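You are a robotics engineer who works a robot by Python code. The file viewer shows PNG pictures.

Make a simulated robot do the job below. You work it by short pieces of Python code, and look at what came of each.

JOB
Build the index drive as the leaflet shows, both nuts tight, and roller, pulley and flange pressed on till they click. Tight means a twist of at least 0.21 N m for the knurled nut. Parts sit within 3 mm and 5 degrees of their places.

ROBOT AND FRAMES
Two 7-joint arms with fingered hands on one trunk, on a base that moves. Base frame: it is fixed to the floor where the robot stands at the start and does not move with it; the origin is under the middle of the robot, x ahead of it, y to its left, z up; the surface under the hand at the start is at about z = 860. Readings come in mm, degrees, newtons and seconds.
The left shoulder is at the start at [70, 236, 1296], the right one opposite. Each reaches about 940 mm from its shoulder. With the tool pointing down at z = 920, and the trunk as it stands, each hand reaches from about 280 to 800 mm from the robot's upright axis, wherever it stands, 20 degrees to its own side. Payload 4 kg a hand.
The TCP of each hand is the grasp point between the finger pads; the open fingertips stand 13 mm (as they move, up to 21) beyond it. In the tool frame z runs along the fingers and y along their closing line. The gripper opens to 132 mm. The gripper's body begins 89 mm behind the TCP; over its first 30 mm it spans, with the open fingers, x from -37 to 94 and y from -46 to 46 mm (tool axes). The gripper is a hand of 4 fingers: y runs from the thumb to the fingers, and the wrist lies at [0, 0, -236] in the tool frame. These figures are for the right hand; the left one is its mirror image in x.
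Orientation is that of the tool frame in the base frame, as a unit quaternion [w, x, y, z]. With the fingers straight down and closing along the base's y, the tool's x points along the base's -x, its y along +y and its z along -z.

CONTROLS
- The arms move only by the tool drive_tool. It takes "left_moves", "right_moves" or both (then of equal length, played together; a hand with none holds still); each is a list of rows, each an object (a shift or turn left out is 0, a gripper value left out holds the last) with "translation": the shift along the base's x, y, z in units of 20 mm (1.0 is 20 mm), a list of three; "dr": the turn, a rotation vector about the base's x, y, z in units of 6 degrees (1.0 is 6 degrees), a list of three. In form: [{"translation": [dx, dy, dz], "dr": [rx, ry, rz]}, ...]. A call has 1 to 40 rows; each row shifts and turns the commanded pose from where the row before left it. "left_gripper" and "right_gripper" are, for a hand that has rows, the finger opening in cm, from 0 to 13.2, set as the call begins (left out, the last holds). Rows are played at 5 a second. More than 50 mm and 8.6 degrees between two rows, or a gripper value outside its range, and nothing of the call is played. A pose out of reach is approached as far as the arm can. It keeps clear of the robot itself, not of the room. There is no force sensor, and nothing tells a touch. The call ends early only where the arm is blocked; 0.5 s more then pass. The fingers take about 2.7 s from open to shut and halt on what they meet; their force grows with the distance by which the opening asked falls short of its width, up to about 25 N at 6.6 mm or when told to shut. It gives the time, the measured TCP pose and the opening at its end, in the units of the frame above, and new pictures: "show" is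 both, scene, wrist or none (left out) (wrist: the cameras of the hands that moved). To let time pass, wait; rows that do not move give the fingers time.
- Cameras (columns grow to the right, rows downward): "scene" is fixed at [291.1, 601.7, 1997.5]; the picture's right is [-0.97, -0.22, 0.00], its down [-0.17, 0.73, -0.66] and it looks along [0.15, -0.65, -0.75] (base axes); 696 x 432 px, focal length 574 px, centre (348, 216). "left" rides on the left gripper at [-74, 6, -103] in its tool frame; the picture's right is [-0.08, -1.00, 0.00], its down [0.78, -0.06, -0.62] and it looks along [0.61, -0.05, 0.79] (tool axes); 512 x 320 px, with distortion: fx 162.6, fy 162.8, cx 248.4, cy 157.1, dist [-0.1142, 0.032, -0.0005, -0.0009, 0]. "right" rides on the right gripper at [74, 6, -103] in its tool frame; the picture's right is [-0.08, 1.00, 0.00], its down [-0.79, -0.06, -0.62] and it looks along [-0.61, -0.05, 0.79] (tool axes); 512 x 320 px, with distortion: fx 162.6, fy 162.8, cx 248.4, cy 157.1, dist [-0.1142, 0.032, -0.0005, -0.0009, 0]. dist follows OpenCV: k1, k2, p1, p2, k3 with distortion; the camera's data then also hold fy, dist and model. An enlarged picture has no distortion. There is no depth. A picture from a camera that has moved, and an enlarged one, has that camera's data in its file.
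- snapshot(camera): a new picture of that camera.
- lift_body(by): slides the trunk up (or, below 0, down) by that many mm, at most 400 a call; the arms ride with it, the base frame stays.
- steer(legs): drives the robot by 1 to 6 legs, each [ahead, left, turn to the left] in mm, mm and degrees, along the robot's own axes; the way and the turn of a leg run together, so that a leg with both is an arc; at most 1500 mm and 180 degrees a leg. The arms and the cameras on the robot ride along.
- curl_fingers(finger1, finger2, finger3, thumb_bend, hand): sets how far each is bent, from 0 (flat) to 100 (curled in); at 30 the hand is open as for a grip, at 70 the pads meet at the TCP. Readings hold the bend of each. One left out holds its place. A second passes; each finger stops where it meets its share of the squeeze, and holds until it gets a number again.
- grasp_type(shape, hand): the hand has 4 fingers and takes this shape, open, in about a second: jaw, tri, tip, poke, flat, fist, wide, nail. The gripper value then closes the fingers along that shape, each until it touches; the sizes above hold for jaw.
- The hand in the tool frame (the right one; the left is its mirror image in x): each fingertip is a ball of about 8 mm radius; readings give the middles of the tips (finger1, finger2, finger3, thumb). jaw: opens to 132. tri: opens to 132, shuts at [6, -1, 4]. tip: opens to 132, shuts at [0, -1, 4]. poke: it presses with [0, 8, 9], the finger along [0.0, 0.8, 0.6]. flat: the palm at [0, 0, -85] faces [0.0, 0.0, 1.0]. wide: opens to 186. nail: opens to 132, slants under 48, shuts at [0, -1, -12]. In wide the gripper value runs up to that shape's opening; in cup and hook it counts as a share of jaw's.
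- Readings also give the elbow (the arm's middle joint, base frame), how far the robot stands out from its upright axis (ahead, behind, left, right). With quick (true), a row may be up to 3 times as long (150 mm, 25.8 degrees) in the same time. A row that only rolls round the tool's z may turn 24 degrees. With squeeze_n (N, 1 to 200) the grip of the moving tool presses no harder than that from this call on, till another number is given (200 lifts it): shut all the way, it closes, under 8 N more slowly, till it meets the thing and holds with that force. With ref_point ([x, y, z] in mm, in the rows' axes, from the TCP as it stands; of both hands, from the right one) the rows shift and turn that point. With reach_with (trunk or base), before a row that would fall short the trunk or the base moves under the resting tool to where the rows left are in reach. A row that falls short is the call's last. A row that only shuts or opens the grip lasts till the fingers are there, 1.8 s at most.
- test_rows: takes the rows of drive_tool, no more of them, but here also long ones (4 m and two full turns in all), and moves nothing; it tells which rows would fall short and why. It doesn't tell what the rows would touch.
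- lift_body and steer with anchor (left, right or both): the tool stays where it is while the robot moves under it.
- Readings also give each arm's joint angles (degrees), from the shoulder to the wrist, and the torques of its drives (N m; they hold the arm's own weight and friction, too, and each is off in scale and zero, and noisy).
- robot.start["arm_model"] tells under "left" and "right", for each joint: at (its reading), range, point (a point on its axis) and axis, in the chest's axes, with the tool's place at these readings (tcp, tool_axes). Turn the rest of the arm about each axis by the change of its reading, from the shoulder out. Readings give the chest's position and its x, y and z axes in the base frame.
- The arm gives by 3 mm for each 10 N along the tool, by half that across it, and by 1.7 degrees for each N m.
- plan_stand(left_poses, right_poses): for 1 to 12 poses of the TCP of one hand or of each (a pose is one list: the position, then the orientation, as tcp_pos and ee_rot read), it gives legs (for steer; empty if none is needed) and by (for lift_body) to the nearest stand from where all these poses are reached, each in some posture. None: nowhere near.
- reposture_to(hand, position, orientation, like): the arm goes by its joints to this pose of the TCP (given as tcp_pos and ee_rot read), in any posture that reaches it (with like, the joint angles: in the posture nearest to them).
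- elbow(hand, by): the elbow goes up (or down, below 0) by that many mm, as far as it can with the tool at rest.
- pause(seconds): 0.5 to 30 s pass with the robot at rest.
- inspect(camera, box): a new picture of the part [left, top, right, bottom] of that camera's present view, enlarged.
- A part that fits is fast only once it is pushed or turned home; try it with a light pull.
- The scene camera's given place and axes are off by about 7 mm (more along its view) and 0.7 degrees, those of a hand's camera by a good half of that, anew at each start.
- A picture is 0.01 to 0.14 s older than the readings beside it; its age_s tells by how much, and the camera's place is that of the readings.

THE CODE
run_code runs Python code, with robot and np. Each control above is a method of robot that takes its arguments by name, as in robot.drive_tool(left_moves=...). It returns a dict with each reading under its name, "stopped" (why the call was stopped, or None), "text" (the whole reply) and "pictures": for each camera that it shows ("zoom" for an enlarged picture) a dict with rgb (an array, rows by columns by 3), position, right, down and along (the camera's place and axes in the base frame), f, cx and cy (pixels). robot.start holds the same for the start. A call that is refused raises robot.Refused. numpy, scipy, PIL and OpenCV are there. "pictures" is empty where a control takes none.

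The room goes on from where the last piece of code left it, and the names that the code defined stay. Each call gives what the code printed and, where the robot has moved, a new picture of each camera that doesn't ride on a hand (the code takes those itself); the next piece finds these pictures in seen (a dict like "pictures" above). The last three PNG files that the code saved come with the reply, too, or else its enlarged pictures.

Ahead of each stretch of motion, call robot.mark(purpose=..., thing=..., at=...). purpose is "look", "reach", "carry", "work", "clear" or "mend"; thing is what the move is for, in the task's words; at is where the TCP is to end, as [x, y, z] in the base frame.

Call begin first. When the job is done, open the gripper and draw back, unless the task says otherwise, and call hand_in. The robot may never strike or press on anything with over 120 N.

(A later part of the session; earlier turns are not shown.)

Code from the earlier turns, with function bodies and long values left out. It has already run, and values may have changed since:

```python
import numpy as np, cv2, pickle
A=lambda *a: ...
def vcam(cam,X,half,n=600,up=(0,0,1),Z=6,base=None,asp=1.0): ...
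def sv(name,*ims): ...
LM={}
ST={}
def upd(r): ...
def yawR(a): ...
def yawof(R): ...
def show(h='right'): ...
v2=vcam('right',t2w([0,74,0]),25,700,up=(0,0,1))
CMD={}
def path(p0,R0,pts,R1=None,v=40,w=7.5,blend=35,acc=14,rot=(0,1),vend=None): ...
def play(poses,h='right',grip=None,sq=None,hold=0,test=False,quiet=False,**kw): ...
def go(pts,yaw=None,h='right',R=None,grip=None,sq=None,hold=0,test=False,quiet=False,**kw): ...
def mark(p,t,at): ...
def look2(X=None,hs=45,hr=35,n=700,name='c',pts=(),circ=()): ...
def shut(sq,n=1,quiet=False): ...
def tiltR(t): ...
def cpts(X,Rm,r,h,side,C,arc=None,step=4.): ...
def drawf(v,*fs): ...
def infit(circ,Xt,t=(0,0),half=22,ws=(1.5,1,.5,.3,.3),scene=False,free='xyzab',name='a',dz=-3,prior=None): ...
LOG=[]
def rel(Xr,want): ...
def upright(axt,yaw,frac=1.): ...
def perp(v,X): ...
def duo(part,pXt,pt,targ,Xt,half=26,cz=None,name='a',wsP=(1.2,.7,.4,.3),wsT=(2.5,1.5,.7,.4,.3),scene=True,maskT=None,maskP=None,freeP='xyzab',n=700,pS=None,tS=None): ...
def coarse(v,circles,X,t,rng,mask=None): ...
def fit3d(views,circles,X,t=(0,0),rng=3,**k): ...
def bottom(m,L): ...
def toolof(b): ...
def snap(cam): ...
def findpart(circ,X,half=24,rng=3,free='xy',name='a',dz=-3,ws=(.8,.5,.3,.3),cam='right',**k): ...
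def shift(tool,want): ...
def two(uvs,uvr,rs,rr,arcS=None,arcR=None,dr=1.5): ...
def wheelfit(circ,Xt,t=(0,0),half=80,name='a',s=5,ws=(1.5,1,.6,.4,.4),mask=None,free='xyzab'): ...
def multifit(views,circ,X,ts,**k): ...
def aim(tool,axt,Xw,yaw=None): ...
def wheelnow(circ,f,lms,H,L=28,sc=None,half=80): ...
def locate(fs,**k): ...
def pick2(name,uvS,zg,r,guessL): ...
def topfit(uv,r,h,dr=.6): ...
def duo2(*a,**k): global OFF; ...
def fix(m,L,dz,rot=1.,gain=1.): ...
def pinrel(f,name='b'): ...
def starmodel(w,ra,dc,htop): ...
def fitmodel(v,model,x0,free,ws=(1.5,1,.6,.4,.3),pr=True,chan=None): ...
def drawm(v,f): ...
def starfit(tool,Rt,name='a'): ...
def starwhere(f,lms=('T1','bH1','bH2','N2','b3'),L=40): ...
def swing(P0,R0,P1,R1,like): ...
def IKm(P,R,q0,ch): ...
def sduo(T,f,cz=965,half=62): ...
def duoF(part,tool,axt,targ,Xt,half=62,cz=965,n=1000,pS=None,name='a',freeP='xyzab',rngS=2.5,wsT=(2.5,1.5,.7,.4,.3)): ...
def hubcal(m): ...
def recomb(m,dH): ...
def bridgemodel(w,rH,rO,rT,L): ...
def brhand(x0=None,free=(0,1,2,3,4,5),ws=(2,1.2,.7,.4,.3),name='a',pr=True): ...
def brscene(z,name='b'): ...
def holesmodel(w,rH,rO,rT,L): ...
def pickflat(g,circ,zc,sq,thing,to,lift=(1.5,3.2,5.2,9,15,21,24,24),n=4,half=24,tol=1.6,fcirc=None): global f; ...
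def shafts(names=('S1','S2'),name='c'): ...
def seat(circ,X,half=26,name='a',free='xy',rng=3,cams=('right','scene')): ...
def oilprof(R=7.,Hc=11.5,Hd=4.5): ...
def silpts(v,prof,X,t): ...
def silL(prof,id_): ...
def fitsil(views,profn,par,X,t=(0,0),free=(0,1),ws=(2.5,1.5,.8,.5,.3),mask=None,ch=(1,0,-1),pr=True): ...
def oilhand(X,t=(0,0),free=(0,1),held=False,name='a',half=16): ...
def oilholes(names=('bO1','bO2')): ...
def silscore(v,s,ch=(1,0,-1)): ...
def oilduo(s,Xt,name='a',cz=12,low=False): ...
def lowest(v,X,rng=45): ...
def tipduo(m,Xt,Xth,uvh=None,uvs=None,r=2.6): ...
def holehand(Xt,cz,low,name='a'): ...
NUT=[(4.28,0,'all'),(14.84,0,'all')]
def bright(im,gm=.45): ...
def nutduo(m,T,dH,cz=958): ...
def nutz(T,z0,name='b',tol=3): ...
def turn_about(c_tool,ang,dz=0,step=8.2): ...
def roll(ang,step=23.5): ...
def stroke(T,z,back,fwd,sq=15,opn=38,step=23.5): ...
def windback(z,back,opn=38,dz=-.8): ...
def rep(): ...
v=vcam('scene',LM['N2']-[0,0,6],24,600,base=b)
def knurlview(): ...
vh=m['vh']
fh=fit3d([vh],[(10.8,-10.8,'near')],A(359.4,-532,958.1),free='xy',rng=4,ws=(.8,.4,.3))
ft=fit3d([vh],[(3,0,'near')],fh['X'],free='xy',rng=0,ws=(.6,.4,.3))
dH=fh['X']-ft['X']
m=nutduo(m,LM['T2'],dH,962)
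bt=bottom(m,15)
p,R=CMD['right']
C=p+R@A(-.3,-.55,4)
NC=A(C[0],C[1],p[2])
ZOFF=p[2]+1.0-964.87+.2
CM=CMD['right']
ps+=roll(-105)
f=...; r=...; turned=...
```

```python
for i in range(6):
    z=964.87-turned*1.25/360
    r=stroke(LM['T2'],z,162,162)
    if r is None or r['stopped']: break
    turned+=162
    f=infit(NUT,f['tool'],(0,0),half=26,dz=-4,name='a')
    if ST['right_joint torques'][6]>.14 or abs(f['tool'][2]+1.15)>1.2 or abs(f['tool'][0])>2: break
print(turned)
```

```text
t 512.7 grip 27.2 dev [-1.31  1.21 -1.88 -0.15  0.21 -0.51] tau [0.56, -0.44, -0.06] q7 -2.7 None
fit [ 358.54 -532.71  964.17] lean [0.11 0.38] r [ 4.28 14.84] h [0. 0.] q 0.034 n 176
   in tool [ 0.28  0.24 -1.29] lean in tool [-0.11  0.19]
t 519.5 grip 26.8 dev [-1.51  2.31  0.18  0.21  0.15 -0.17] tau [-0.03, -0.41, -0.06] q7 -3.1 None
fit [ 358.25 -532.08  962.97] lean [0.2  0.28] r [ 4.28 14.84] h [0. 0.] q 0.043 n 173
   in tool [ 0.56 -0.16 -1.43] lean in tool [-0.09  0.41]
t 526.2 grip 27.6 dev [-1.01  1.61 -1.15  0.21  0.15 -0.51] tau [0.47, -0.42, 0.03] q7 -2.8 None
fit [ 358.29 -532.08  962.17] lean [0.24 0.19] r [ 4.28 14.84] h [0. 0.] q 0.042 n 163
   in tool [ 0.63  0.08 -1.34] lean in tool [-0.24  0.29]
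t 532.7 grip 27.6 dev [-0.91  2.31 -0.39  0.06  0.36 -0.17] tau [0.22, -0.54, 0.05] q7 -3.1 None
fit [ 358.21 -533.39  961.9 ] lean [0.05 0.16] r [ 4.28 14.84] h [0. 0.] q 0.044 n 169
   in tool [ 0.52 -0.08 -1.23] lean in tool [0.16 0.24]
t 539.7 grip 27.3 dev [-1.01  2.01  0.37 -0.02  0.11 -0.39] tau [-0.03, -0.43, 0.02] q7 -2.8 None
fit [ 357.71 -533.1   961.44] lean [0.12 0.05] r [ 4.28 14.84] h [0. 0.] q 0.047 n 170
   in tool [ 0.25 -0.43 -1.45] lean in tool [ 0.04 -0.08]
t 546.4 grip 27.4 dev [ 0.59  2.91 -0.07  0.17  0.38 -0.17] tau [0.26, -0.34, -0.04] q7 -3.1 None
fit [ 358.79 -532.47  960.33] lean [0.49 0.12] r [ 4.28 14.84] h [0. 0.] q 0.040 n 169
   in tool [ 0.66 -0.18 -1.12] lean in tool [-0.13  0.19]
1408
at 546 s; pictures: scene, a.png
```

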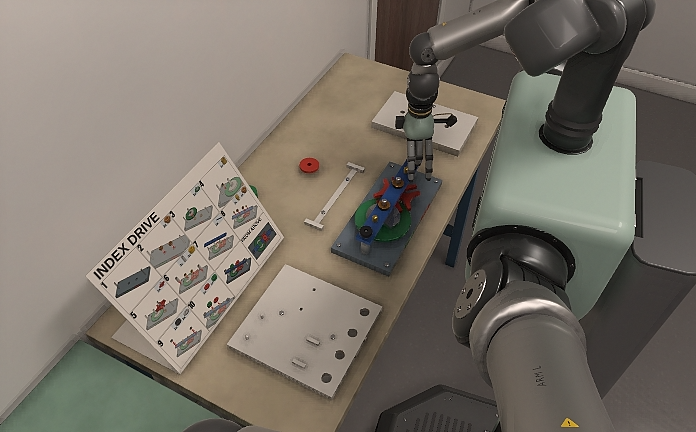

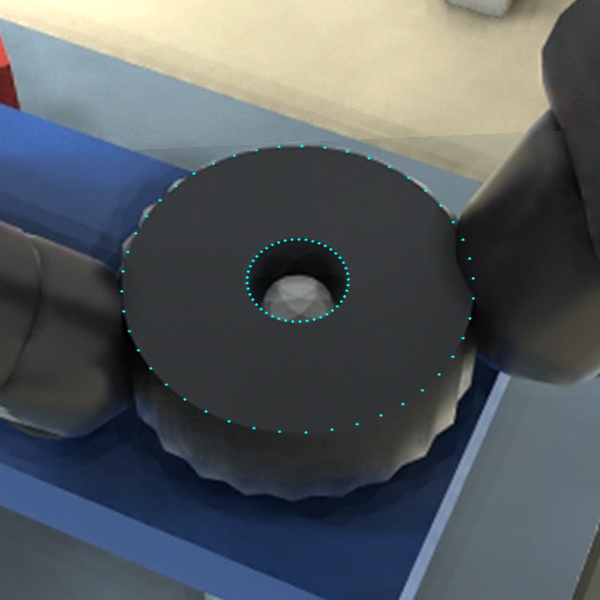

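```python
import inspect
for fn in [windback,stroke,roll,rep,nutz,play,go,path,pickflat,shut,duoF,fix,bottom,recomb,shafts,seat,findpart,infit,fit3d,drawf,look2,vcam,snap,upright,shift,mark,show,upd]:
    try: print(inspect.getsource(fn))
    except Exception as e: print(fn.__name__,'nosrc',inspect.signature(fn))
print(turned,NC,ZOFF,CMD['right'],yawof(CMD['right'][1]))
```

```text
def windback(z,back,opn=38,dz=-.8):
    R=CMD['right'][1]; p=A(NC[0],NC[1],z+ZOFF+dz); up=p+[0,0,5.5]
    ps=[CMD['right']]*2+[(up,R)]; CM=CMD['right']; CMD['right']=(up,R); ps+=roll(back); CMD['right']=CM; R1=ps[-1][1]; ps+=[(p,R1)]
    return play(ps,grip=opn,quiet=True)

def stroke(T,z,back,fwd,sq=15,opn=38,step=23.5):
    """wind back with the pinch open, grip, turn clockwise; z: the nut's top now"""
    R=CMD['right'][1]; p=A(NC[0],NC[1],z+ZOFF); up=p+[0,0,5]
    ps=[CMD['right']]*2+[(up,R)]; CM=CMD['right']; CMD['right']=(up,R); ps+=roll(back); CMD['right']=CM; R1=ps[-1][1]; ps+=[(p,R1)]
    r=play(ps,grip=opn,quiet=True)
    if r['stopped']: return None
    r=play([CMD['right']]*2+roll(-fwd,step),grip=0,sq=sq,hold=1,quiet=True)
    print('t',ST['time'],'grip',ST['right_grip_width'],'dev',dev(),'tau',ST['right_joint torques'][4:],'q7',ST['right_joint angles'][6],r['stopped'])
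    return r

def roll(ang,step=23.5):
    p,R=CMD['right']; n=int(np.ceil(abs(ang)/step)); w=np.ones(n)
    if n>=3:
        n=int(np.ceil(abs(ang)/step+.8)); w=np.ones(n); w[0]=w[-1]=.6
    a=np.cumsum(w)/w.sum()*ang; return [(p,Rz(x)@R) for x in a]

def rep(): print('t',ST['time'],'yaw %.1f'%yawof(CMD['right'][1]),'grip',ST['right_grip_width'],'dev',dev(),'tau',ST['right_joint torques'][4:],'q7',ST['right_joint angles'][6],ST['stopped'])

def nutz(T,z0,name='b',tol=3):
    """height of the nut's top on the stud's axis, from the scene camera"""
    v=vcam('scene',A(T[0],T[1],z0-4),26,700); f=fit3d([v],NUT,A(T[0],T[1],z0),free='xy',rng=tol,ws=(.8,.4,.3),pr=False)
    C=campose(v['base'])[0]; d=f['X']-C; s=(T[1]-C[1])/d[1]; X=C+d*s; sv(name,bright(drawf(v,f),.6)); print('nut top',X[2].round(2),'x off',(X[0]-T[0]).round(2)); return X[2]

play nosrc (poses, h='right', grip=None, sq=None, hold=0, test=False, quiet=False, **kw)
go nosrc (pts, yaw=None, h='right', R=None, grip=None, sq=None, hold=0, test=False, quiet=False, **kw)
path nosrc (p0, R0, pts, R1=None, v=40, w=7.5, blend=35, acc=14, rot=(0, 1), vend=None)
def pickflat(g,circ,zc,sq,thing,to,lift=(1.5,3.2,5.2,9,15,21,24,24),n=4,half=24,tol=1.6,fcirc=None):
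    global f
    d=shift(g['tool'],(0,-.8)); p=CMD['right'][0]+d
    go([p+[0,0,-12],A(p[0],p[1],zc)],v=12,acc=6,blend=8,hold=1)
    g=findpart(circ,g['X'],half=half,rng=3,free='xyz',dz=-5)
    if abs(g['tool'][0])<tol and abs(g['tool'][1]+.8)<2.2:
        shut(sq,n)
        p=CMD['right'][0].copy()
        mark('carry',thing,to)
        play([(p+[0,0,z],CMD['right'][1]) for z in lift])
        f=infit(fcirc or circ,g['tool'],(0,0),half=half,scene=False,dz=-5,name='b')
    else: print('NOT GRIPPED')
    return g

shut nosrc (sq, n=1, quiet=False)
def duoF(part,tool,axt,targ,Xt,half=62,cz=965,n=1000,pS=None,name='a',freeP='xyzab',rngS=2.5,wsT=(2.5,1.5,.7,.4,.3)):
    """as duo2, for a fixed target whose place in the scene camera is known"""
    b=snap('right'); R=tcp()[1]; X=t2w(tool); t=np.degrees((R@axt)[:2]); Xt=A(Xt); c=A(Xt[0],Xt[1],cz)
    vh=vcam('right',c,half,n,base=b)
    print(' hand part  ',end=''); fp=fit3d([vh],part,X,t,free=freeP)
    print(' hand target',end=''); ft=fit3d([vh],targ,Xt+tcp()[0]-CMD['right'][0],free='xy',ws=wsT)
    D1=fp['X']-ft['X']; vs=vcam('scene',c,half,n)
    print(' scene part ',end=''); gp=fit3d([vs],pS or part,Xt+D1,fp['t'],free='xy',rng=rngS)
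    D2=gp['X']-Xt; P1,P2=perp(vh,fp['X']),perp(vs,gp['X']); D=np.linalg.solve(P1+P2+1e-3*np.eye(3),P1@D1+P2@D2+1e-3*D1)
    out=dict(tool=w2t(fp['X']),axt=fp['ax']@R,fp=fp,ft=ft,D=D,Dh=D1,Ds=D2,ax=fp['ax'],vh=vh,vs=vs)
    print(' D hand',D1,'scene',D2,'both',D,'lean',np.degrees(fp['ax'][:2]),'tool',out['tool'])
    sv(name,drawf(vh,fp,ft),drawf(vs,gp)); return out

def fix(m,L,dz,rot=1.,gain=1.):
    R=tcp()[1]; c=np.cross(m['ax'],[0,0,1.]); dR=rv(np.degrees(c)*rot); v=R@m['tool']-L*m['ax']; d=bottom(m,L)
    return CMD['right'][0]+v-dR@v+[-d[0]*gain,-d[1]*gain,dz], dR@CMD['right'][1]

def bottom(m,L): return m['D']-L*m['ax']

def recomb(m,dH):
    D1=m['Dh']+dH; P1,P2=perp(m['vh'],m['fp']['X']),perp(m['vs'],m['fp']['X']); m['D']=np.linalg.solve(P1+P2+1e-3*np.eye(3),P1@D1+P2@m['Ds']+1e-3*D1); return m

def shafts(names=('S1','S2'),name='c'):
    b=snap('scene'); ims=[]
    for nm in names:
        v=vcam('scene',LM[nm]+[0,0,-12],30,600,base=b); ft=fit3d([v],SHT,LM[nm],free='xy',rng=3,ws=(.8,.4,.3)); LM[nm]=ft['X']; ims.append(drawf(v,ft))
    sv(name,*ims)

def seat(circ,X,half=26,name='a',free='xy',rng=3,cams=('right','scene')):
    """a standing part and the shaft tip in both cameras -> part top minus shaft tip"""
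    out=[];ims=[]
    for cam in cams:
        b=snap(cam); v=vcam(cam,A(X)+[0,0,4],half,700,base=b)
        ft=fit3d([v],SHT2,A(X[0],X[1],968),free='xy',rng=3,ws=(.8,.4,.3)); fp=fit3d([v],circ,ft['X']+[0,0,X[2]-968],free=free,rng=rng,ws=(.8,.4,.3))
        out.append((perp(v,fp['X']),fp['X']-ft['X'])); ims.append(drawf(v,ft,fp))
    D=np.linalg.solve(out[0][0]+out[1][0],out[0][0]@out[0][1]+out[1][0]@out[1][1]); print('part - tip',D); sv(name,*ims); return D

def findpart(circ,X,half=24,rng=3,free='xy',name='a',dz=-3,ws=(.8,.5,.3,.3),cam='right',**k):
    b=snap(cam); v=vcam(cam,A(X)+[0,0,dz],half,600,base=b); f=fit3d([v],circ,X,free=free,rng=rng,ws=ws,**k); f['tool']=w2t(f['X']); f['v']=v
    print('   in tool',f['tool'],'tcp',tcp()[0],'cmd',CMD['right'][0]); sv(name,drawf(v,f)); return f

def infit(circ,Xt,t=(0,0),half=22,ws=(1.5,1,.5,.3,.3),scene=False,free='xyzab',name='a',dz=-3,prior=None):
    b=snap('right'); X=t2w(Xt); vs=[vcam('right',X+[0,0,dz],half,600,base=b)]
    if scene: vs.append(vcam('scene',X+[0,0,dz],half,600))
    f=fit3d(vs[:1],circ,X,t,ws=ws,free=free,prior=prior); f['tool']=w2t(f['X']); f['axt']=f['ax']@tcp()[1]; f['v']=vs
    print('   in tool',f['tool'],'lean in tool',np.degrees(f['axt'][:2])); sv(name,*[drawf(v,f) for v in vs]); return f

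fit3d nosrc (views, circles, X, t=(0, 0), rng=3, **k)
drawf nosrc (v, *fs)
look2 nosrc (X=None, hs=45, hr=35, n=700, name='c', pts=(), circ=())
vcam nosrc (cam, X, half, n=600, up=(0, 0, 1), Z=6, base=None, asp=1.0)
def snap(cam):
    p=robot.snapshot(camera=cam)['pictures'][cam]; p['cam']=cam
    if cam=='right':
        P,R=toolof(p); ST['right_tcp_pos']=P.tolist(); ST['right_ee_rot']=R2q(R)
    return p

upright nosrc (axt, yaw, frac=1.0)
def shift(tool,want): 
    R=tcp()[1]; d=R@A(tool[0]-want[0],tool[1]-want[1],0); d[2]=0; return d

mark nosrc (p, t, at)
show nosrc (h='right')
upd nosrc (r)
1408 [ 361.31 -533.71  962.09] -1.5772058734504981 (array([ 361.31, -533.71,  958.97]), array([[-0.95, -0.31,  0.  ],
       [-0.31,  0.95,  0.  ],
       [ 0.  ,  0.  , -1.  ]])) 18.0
at 546 s; pictures: none, as the robot has not moved
```

```python
z=964.87-turned*1.25/360
mark('work','knurled nut',[NC[0],NC[1],z+ZOFF])
r=windback(z,162,dz=-.3); rep()
r=play([CMD['right']]*2+roll(-60,20),grip=0,sq=24,hold=1,quiet=True); turned+=60; rep()
```

```text
t 550.0 yaw 180.0 grip 37.7 dev [-0.41  0.81 -0.8  -0.11  0.23  0.  ] tau [-0.02, -0.1, 0.03] q7 -165.2 None
t 552.3 yaw 120.0 grip 27.4 dev [-1.41  1.11 -0.2  -0.04  0.16 -0.1 ] tau [-0.24, -0.37, -0.01] q7 -105.2 None
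at 552 s; pictures: scene
```

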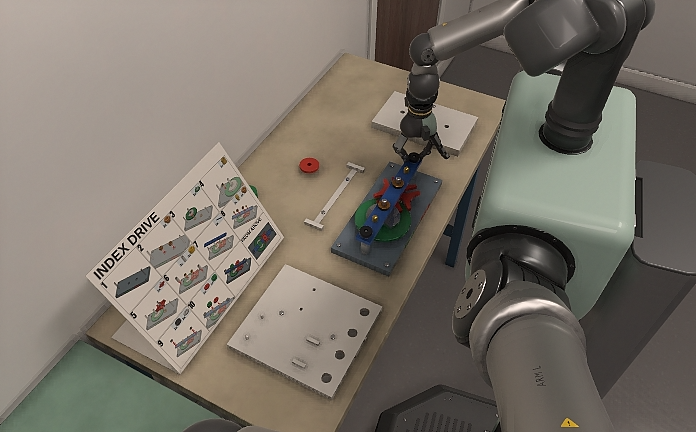

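```python
print(nutz(LM['T2'],959.8,tol=1.5))
for a in (30,20):
    r=play(roll(-a,15),quiet=True); turned+=a; rep()
    if ST['right_joint torques'][6]>.22: break
print(turned)
```

```text
nut top 959.75 x off 0.0
959.7489457455058
t 553.1 yaw 90.0 grip 27.4 dev [-1.61  1.21 -0.1   0.08  0.08 -0.16] tau [-0.01, -0.49, 0.16] q7 -75.4 None
t 554.1 yaw 70.0 grip 27.4 dev [-1.41  1.31 -0.3  -0.16  0.03  0.05] tau [0.52, -0.48, 0.13] q7 -55.5 None
1518
at 554 s; pictures: scene, b.png
```

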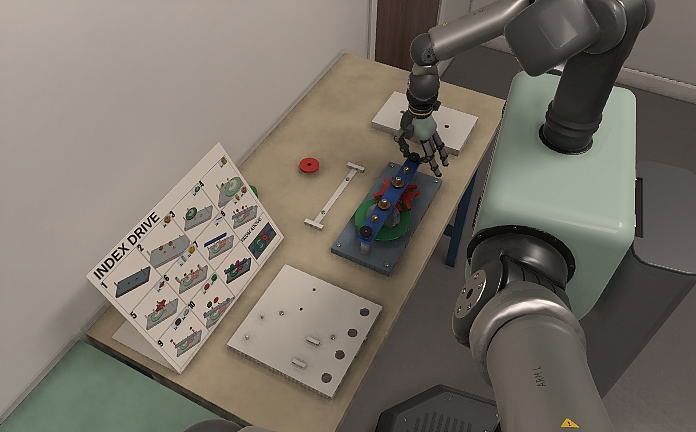

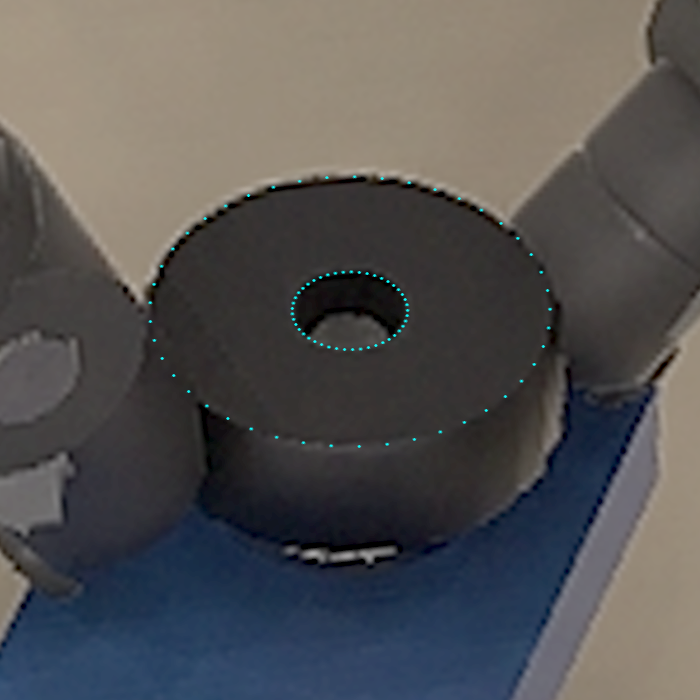

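```python
r=play(roll(-18,9),quiet=True); turned+=18; rep()
v1=snap('right'); sv('a',vcam('right',A(LM['T2'][0],LM['T2'][1],955),30,700,base=v1)['rgb'] if 'rgb' in vcam('right',A(LM['T2'][0],LM['T2'][1],955),30,700,base=v1) else drawf(vcam('right',A(LM['T2'][0],LM['T2'][1],955),30,700,base=v1)))
```

```text
t 554.8 yaw 52.0 grip 26.6 dev [-3.11 -1.39 -0.9  -0.2   0.16 -0.15] tau [1.7, 0.59, 0.16] q7 -37.4 None
at 555 s; pictures: scene, a.png
```

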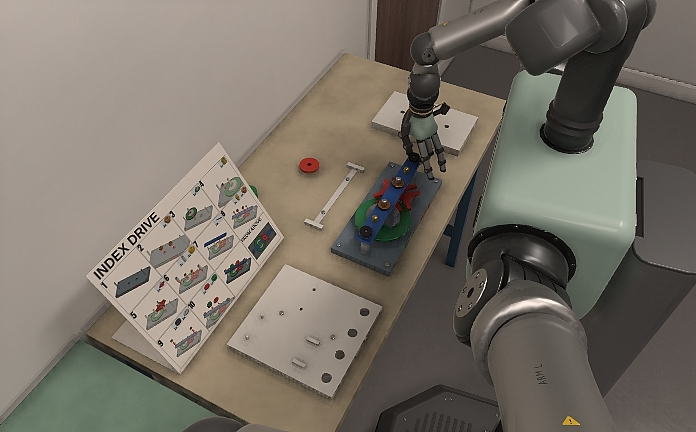

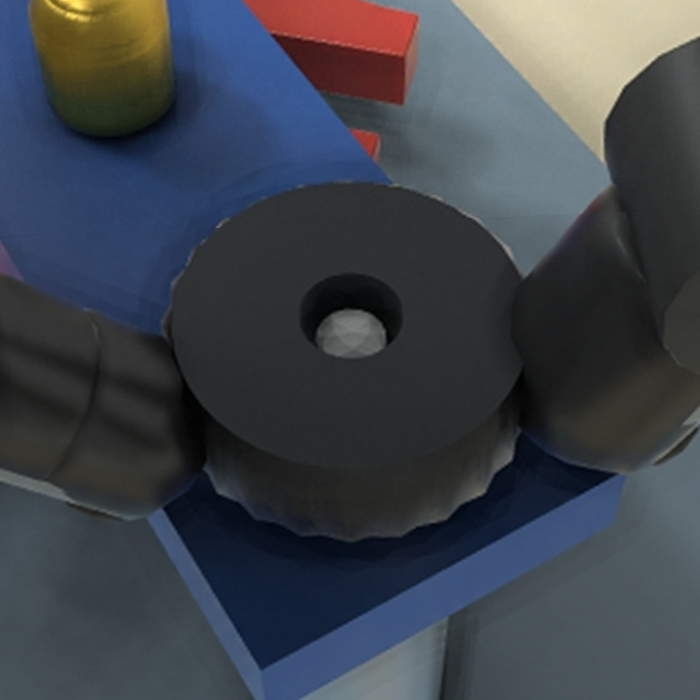

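```python
print({k:v for k,v in ST.items() if 'right' in k})
f=findpart(NUT,A(361.3,-533.7,960),half=30,rng=4,free='xyz',name='a')
print(nutz(LM['T2'],959.6,tol=1.5))
```

```text
{'right_tcp_pos': [356.8532518572605, -535.8407511799279, 958.6925603095899], 'right_ee_rot': [-0.002016519483205142, -0.4367917611553767, 0.8995602231089262, -0.0005440920667662533], 'right_grip_width': 26.6, 'right_shape': 'tip', 'right_bend': [23.0, 63.0, 19.0, 62.0], 'right_fingertips': [[23.1, 81.2, 3.2], [0.1, 19.9, 5.5], [-22.8, 82.7, 2.3], [0.2, -20.5, 3.0]], 'right_joint angles': [12.2, 90.4, -41.5, 113.2, -62.8, -10.9, -37.4], 'right_joint torques': [7.81, 13.91, 9.94, 2.76, 1.7, 0.59, 0.16], 'right_elbow': [118.0, -605.3, 1405.5], "right joints allow a turn about the tool's z of": [210.0, -130.0]}
fit [ 358.87 -532.89  960.36] lean [0. 0.] r [ 4.28 14.84] h [0. 0.] q 0.039 n 176
   in tool [-3.56  0.24 -1.68] tcp [ 356.85 -535.84  958.69] cmd [ 361.31 -533.71  958.1 ]
nut top 959.64 x off 0.03
959.6447572032368
at 555 s; pictures: a.png, b.png
```

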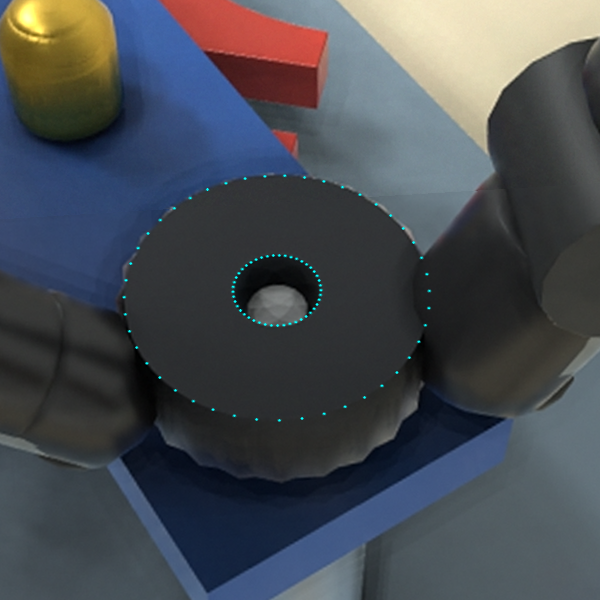

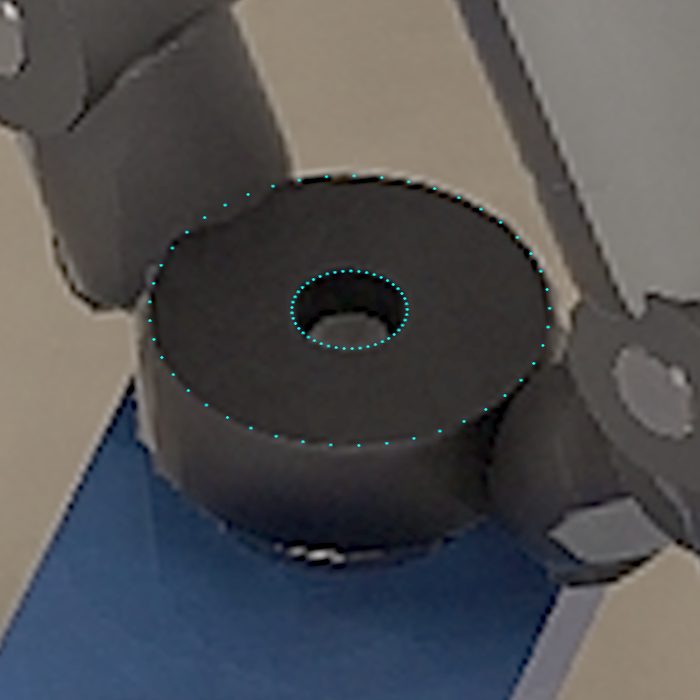

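```python
mark('mend','knurled nut',[NC[0],NC[1],958.5])
z=959.64
R=CMD['right'][1]; p=A(NC[0],NC[1],z+ZOFF); up=p+[0,0,5.5]
ps=[CMD['right']]*3+[(up,R)]; CM=CMD['right']; CMD['right']=(up,R); ps+=roll(88); CMD['right']=CM; R1=ps[-1][1]; ps+=[(p,R1)]
r=play(ps,grip=38,quiet=True); rep()
f=findpart(NUT,A(359.1,-532.5,959.7),half=30,rng=4,free='xyz',name='a')
print(ST['right_fingertips'])
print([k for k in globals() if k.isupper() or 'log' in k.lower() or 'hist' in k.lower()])
```

```text
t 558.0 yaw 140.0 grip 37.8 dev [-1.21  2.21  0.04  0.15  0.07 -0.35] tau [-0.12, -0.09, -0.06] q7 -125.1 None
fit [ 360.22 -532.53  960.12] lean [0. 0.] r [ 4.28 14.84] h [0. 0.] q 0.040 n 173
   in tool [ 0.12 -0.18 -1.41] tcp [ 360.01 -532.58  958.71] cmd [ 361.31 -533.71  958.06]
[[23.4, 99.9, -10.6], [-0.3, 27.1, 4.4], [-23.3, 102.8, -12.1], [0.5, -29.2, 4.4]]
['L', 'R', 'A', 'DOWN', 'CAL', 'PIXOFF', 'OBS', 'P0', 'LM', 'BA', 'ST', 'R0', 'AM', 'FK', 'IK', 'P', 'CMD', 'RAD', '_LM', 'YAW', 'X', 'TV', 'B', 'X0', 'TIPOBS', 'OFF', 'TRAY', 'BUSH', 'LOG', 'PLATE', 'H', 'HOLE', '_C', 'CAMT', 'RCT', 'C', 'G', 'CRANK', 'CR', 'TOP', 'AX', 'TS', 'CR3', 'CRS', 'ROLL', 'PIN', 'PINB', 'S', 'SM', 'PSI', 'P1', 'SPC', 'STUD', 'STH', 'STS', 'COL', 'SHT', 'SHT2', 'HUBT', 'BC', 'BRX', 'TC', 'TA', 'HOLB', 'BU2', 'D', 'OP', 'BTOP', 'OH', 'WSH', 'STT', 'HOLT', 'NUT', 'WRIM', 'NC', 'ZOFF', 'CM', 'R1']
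at 558 s; pictures: scene, a.png
```

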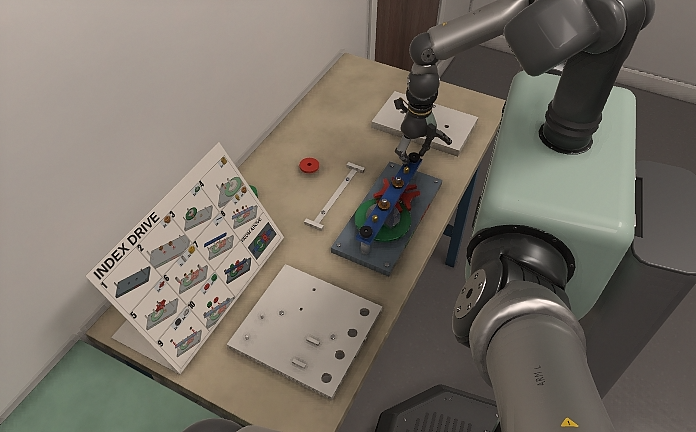

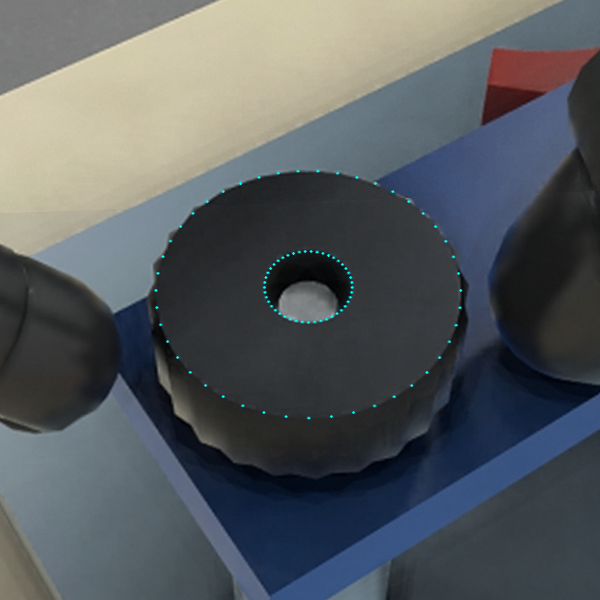

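```python
print(type(LOG),len(LOG))
try:
    for e in LOG[-60:]:
        print(e if not isinstance(e,dict) else {k:e[k] for k in e if k in('time','right_grip_width','right_joint torques','right_tcp_pos')})
except Exception as ex: print(ex)
```

```text
<class 'list'> 9
(50.9, array([ 407.6 , -351.23,  897.59]), array([ 407.3, -350.8,  898.7]), array([ 407.33, -350.59,  897.59]), array([  89.5,   66.2, -125.5,  132.2,  -57.4,  -33.3,  -23.3]))
(50.9, array([ 407.6 , -351.23,  897.59]), array([ 407.3, -350.8,  898.7]), array([ 407.33, -350.59,  897.59]), array([  89.5,   66.2, -125.5,  132.2,  -57.4,  -33.3,  -23.3]))
(51.8, array([ 406.61, -351.92,  890.09]), array([ 407.1, -352.3,  889.9]), array([ 408.23, -353.1 ,  890.09]), array([  86.2,   66.7, -123.1,  131.2,  -56.9,  -34.2,  -25. ]))
(77.4, array([ 384.31, -432.75,  892.99]), array([ 385.23, -431.76,  893.01]), array([ 384.8 , -433.  ,  892.99]), array([  90.9,   77.1, -123.5,  122.4,  -61.6,  -17.6,  -40.3]))
(120.7, array([ 421.88, -294.06,  914.48]), array([ 420.87, -294.22,  913.64]), array([ 445.13, -317.01,  901.57]), array([  92.2,   52.1, -121. ,  125.6,  -65. ,  -13.1,   -2.5]))
(120.7, array([ 421.88, -294.06,  914.48]), array([ 420.87, -294.22,  913.64]), array([ 420.91, -296.24,  914.48]), array([  92.2,   52.1, -121. ,  125.6,  -65. ,  -13.1,   -2.5]))
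(121.9, array([ 422.57, -291.35,  910.89]), array([ 421.4 , -291.61,  910.93]), array([ 421.51, -294.02,  910.89]), array([  91.5,   51.2, -121.4,  127.3,  -65. ,  -17.9,    0.1]))
(177.6, array([ 357.95, -531.46,  996.87]), array([ 357.5 , -532.03,  997.9 ]), array([ 356.06, -532.28,  996.87]), array([ 107.8,   92.7, -127.5,  116.7,  -74.2,   -9.4,  -58.4]))
(178.5, array([ 359.87, -529.15,  989.36]), array([ 359.3 , -528.45,  990.89]), array([ 358.22, -529.51,  989.36]), array([ 106.7,   91.3, -128.3,  116.9,  -72.4,  -10.8,  -57.1]))
at 558 s; pictures: none, as the robot has not moved
```

```python
mark('work','knurled nut',[NC[0],NC[1],958.1])
r=shut(24,6); rep(); print(ST['right_fingertips'],ST['right_bend'])
r=play(roll(-24,12),quiet=True); rep(); print(ST['right_fingertips'])
f=findpart(NUT,A(359.6,-532.5,959.9),half=30,rng=4,free='xyz',name='a')
```

```text
t 560.3 right [ 360.4 -531.   957.7] yaw 139.40 z-axis [-0.18  0.19] grip 25.8 tip stop None
   tips [[23.2, 81.9, 1.6], [0.0, 21.0, 5.2], [-23.2, 79.2, 3.7], [0.4, -20.7, 3.4]] bend [22.0, 63.0, 25.0, 62.0]
   q [11.5, 90.2, -40.5, 113.3, -63.0, -10.8, -124.8] tau [6.17, 17.14, 7.79, 1.69, -0.32, -0.29, -0.06] elbow [119.8, -606.4, 1403.9]
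   dev [-0.91  2.71 -0.36  0.19  0.18 -0.6 ]
t 560.3 yaw 140.0 grip 25.8 dev [-0.91  2.71 -0.36  0.19  0.18 -0.6 ] tau [-0.32, -0.29, -0.06] q7 -124.8 None
[[23.2, 81.9, 1.6], [0.0, 21.0, 5.2], [-23.2, 79.2, 3.7], [0.4, -20.7, 3.4]] [22.0, 63.0, 25.0, 62.0]
t 561.1 yaw 116.0 grip 26.1 dev [ 0.39  0.91  0.04  0.29 -0.18  0.4 ] tau [-0.34, -0.3, 0.3] q7 -101.8 None
[[23.2, 79.2, 3.0], [0.0, 21.0, 5.2], [-22.7, 76.7, 3.1], [0.4, -20.7, 3.4]]
fit [ 360.19 -531.43  960.16] lean [0. 0.] r [ 4.28 14.84] h [0. 0.] q 0.022 n 174
   in tool [ 0.14  0.64 -1.63] tcp [ 360.71 -531.02  958.53] cmd [ 361.31 -533.71  958.06]
at 561 s; pictures: scene, a.png
```

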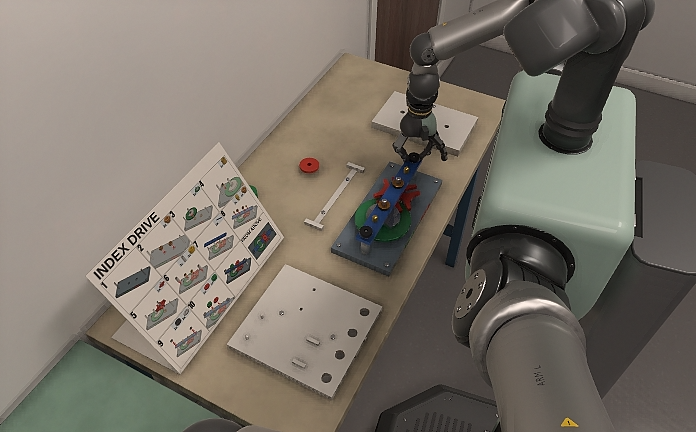

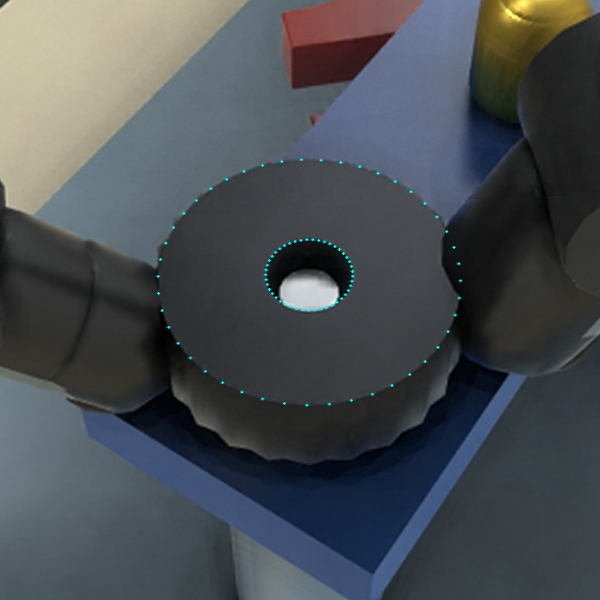

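```python
r=play(roll(-12,6),quiet=True); rep(); print(ST['right_fingertips'])
f=findpart(NUT,A(359.6,-532.5,959.9),half=30,rng=4,free='xyz',name='a')
print(nutz(LM['T2'],959.6,tol=1.5))
```

```text
t 561.8 yaw 104.0 grip 25.9 dev [-0.41 -1.79 -0.46 -0.55 -0.15 -0.35] tau [-0.62, 1.14, 0.08] q7 -89.1 None
[[23.3, 77.6, 4.8], [0.6, 19.8, 4.5], [-22.7, 76.7, 3.1], [0.4, -20.7, 3.4]]
fit [ 360.34 -532.41  960.9 ] lean [0. 0.] r [ 4.28 14.84] h [0. 0.] q 0.040 n 171
   in tool [-3.79  0.38 -1.52] tcp [ 361.6  -536.02  959.41] cmd [ 361.31 -533.71  958.06]
nut top 959.59 x off 0.01
959.588596382802
at 562 s; pictures: scene, a.png, b.png
```

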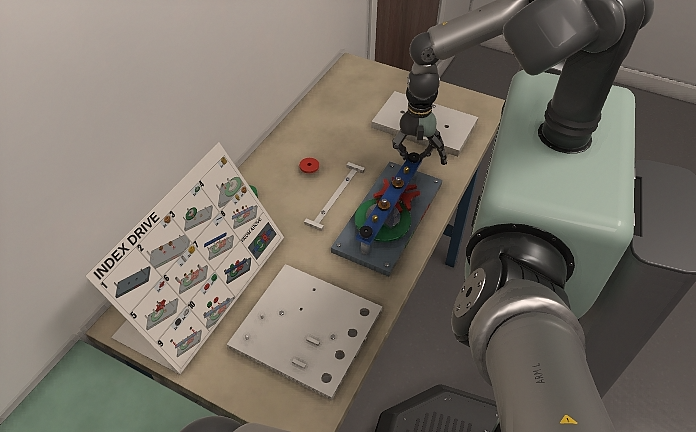

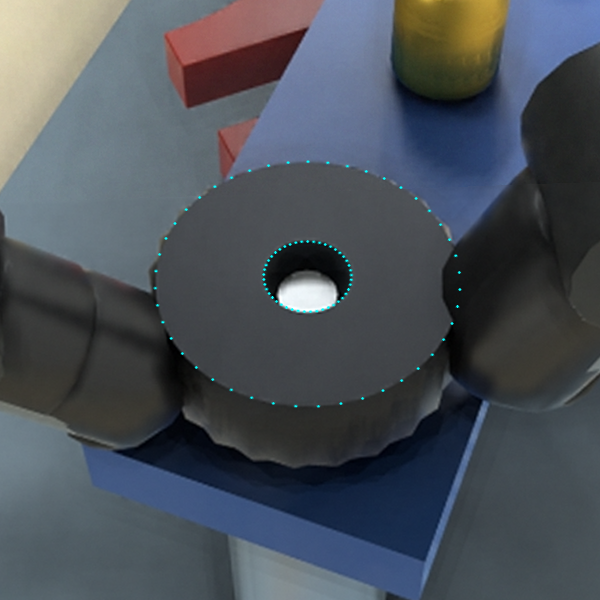

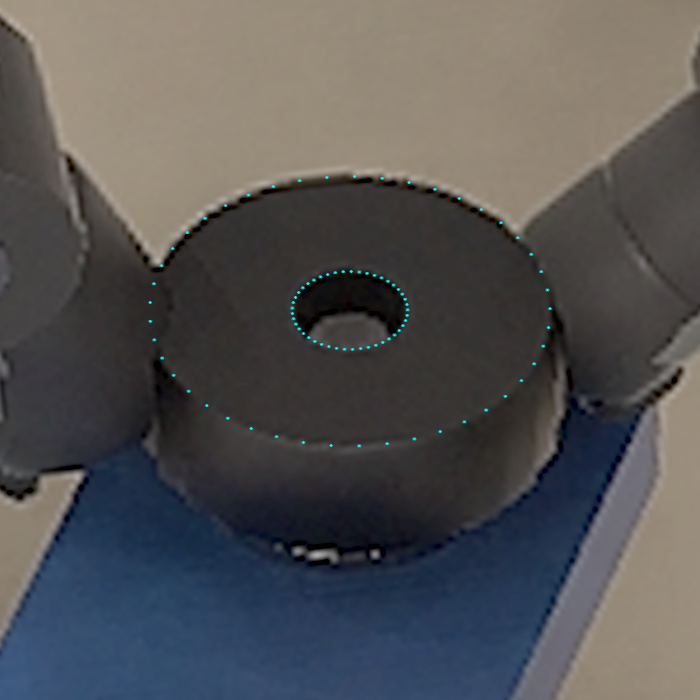

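```python
from PIL import Image
def zoom(box,name):
    r=robot.inspect(camera='scene',box=box); p=r['pictures']['zoom']; Image.fromarray(p['rgb']).save(name+'.png'); print(p['rgb'].shape); return p
z1=zoom([175,280,245,335],'a'); z2=zoom([230,215,295,275],'b'); z3=zoom([235,140,335,210],'c')
```

```text
(432, 696, 3)
(432, 696, 3)
(432, 696, 3)
at 562 s; pictures: a.png, b.png, c.png
```

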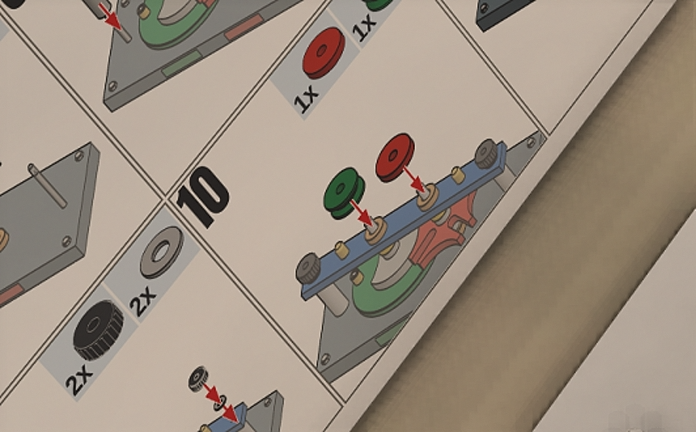

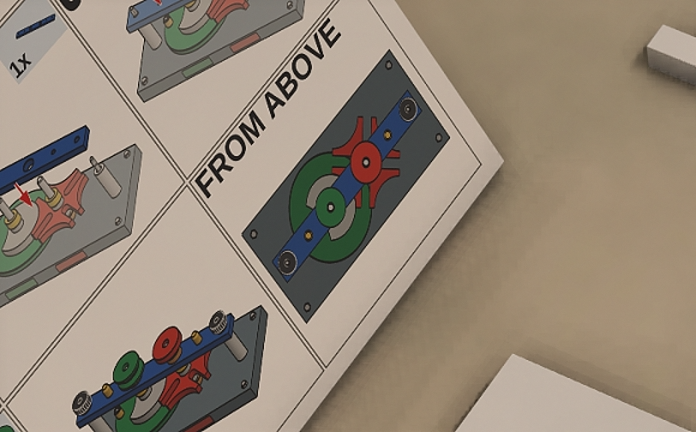

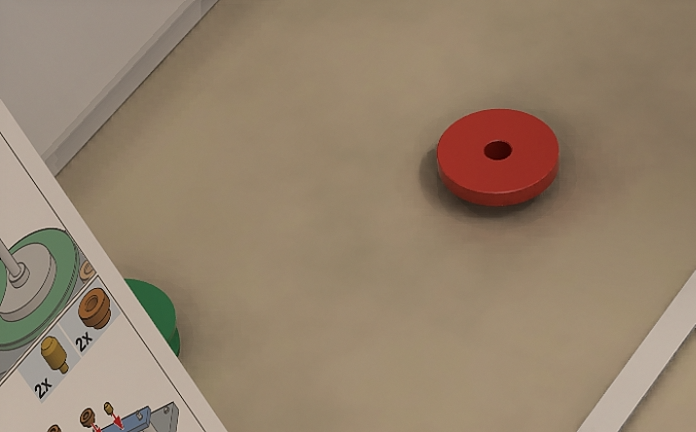

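```python
z1=zoom([195,275,230,322],'a'); z2=zoom([222,250,262,282],'b')
b=snap('scene')
v=vcam('scene',A(648,-522,875),45,700,base=b); v2=vcam('scene',A(765,-385,875),70,700,base=b)
sv('c',drawf(v),drawf(v2))
```

```text
(432, 696, 3)
(432, 696, 3)
Traceback (most recent call last):
  File "code202", line 3, in <module>
    v=vcam('scene',A(648,-522,875),45,700,base=b); v2=vcam('scene',A(765,-385,875),70,700,base=b)
  File "code201", line 3, in zoom
    r=robot.inspect(camera='scene',box=box); p=r['pictures']['zoom']; Image.fromarray(p['rgb']).save(name+'.png'); print(p['rgb'].shape); return p
Refused: box could not be read
at 562 s; pictures: a.png, b.png
```

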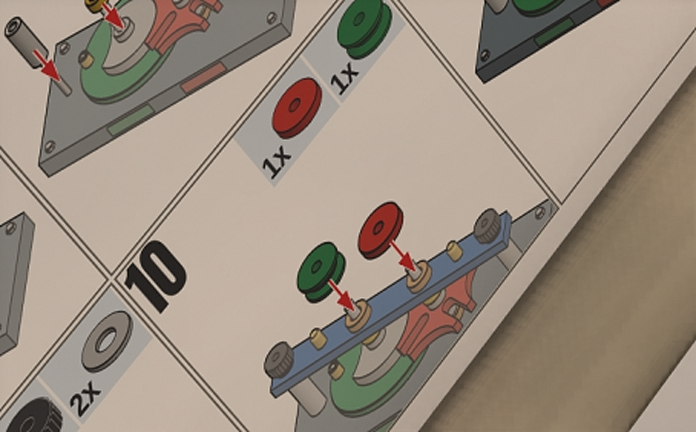

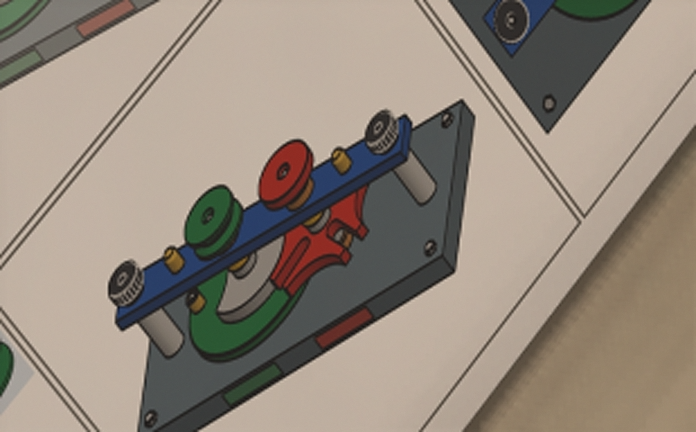

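```python
import dis,gc,types
c=[o for o in gc.get_objects() if isinstance(o,types.FunctionType) and o.__name__=='zoom']
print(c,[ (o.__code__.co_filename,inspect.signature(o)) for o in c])
users=[k for k,o in globals().items() if isinstance(o,types.FunctionType) and 'zoom' in o.__code__.co_names]
print(users)
import linecache
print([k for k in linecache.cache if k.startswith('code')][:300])
dis.dis(vcam)
```

```text
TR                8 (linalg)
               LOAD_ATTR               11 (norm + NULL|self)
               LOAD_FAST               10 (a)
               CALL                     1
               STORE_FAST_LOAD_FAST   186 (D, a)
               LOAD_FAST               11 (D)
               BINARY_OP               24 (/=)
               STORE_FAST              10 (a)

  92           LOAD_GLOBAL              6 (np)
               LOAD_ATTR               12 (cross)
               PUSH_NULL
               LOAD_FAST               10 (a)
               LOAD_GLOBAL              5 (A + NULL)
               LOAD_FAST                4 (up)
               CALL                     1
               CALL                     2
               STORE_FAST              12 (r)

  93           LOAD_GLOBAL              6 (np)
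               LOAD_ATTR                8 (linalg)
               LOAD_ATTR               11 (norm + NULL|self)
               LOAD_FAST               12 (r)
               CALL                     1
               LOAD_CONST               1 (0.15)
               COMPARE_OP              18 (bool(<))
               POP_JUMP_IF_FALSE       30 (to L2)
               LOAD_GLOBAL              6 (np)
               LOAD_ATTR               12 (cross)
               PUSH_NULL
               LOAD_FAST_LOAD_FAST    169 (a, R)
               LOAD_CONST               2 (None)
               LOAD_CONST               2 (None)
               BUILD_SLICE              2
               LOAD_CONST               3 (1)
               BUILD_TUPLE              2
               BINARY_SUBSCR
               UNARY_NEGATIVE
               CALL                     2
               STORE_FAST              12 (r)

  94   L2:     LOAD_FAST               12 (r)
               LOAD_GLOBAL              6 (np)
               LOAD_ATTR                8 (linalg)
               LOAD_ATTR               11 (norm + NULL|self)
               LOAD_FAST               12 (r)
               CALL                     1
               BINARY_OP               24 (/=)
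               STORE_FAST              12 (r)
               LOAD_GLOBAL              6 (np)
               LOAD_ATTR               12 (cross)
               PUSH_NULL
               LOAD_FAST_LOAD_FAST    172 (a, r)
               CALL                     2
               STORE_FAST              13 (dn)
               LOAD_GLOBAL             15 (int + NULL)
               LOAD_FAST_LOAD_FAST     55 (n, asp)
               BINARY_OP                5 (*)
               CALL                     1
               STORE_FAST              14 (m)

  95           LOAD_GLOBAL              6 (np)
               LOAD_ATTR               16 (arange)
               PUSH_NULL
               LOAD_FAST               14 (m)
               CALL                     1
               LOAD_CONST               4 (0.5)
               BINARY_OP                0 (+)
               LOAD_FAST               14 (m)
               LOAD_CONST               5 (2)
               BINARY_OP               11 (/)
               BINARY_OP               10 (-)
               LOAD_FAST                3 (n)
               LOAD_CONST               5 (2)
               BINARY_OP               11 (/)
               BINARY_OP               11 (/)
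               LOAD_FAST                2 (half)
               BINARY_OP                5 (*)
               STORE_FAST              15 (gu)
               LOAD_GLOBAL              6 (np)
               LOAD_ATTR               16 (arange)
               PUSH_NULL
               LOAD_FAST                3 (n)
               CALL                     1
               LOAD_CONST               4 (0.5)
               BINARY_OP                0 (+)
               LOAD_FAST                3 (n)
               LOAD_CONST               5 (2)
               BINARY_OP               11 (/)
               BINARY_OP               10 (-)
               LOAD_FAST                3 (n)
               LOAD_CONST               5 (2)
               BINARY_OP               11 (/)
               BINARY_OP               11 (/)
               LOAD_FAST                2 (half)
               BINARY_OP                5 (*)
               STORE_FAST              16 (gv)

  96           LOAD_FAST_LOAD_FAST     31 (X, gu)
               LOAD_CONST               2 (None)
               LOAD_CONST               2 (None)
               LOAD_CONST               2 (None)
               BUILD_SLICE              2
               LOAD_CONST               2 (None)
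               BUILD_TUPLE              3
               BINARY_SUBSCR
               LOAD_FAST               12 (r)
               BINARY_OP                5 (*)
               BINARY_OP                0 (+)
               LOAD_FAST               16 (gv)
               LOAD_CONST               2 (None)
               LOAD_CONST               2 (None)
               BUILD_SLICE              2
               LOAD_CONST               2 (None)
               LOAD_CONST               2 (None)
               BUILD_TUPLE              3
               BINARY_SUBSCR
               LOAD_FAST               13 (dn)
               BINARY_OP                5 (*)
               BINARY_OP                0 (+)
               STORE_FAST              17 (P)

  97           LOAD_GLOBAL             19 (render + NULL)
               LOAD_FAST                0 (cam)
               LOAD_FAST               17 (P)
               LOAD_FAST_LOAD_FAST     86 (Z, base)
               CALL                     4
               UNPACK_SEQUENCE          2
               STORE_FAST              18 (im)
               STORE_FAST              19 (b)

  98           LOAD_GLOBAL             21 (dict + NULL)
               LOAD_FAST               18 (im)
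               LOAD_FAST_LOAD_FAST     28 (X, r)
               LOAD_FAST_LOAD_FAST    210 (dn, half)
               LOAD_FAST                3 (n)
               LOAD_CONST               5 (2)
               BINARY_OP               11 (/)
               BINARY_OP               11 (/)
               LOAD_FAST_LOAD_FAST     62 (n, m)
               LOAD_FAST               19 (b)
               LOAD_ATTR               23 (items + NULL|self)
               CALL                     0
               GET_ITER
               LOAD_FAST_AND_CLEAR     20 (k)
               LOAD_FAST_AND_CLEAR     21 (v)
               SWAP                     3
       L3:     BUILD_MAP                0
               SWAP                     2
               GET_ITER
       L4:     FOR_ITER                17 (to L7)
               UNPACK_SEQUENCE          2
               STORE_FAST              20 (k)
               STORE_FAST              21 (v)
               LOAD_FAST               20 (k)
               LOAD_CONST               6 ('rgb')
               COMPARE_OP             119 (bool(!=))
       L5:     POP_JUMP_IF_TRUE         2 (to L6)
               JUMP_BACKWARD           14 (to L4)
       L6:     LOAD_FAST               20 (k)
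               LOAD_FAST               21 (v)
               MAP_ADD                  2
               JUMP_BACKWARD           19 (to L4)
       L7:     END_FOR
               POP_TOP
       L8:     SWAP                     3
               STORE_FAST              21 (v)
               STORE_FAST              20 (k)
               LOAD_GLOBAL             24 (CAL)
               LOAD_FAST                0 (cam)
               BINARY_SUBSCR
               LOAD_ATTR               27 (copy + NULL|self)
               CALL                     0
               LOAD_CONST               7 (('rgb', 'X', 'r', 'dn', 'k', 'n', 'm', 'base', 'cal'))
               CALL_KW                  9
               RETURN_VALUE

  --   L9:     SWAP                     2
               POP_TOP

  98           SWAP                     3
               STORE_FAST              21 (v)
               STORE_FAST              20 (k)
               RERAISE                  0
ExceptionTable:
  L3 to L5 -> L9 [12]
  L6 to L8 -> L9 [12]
at 562 s; pictures: none, as the robot has not moved
```

```python
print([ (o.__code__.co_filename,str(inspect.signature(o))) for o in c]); print(users)
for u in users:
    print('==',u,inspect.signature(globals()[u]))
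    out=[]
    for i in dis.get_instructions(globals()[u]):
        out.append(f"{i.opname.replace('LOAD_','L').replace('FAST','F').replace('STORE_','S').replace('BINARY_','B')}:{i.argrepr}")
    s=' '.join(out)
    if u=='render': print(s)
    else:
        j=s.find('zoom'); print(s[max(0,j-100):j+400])
```

```text
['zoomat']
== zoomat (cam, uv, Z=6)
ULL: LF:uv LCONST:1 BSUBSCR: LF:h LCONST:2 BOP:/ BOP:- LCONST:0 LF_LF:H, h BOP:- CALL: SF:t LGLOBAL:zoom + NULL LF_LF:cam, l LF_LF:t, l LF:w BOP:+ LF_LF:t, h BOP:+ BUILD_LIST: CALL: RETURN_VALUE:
at 562 s; pictures: none, as the robot has not moved
```

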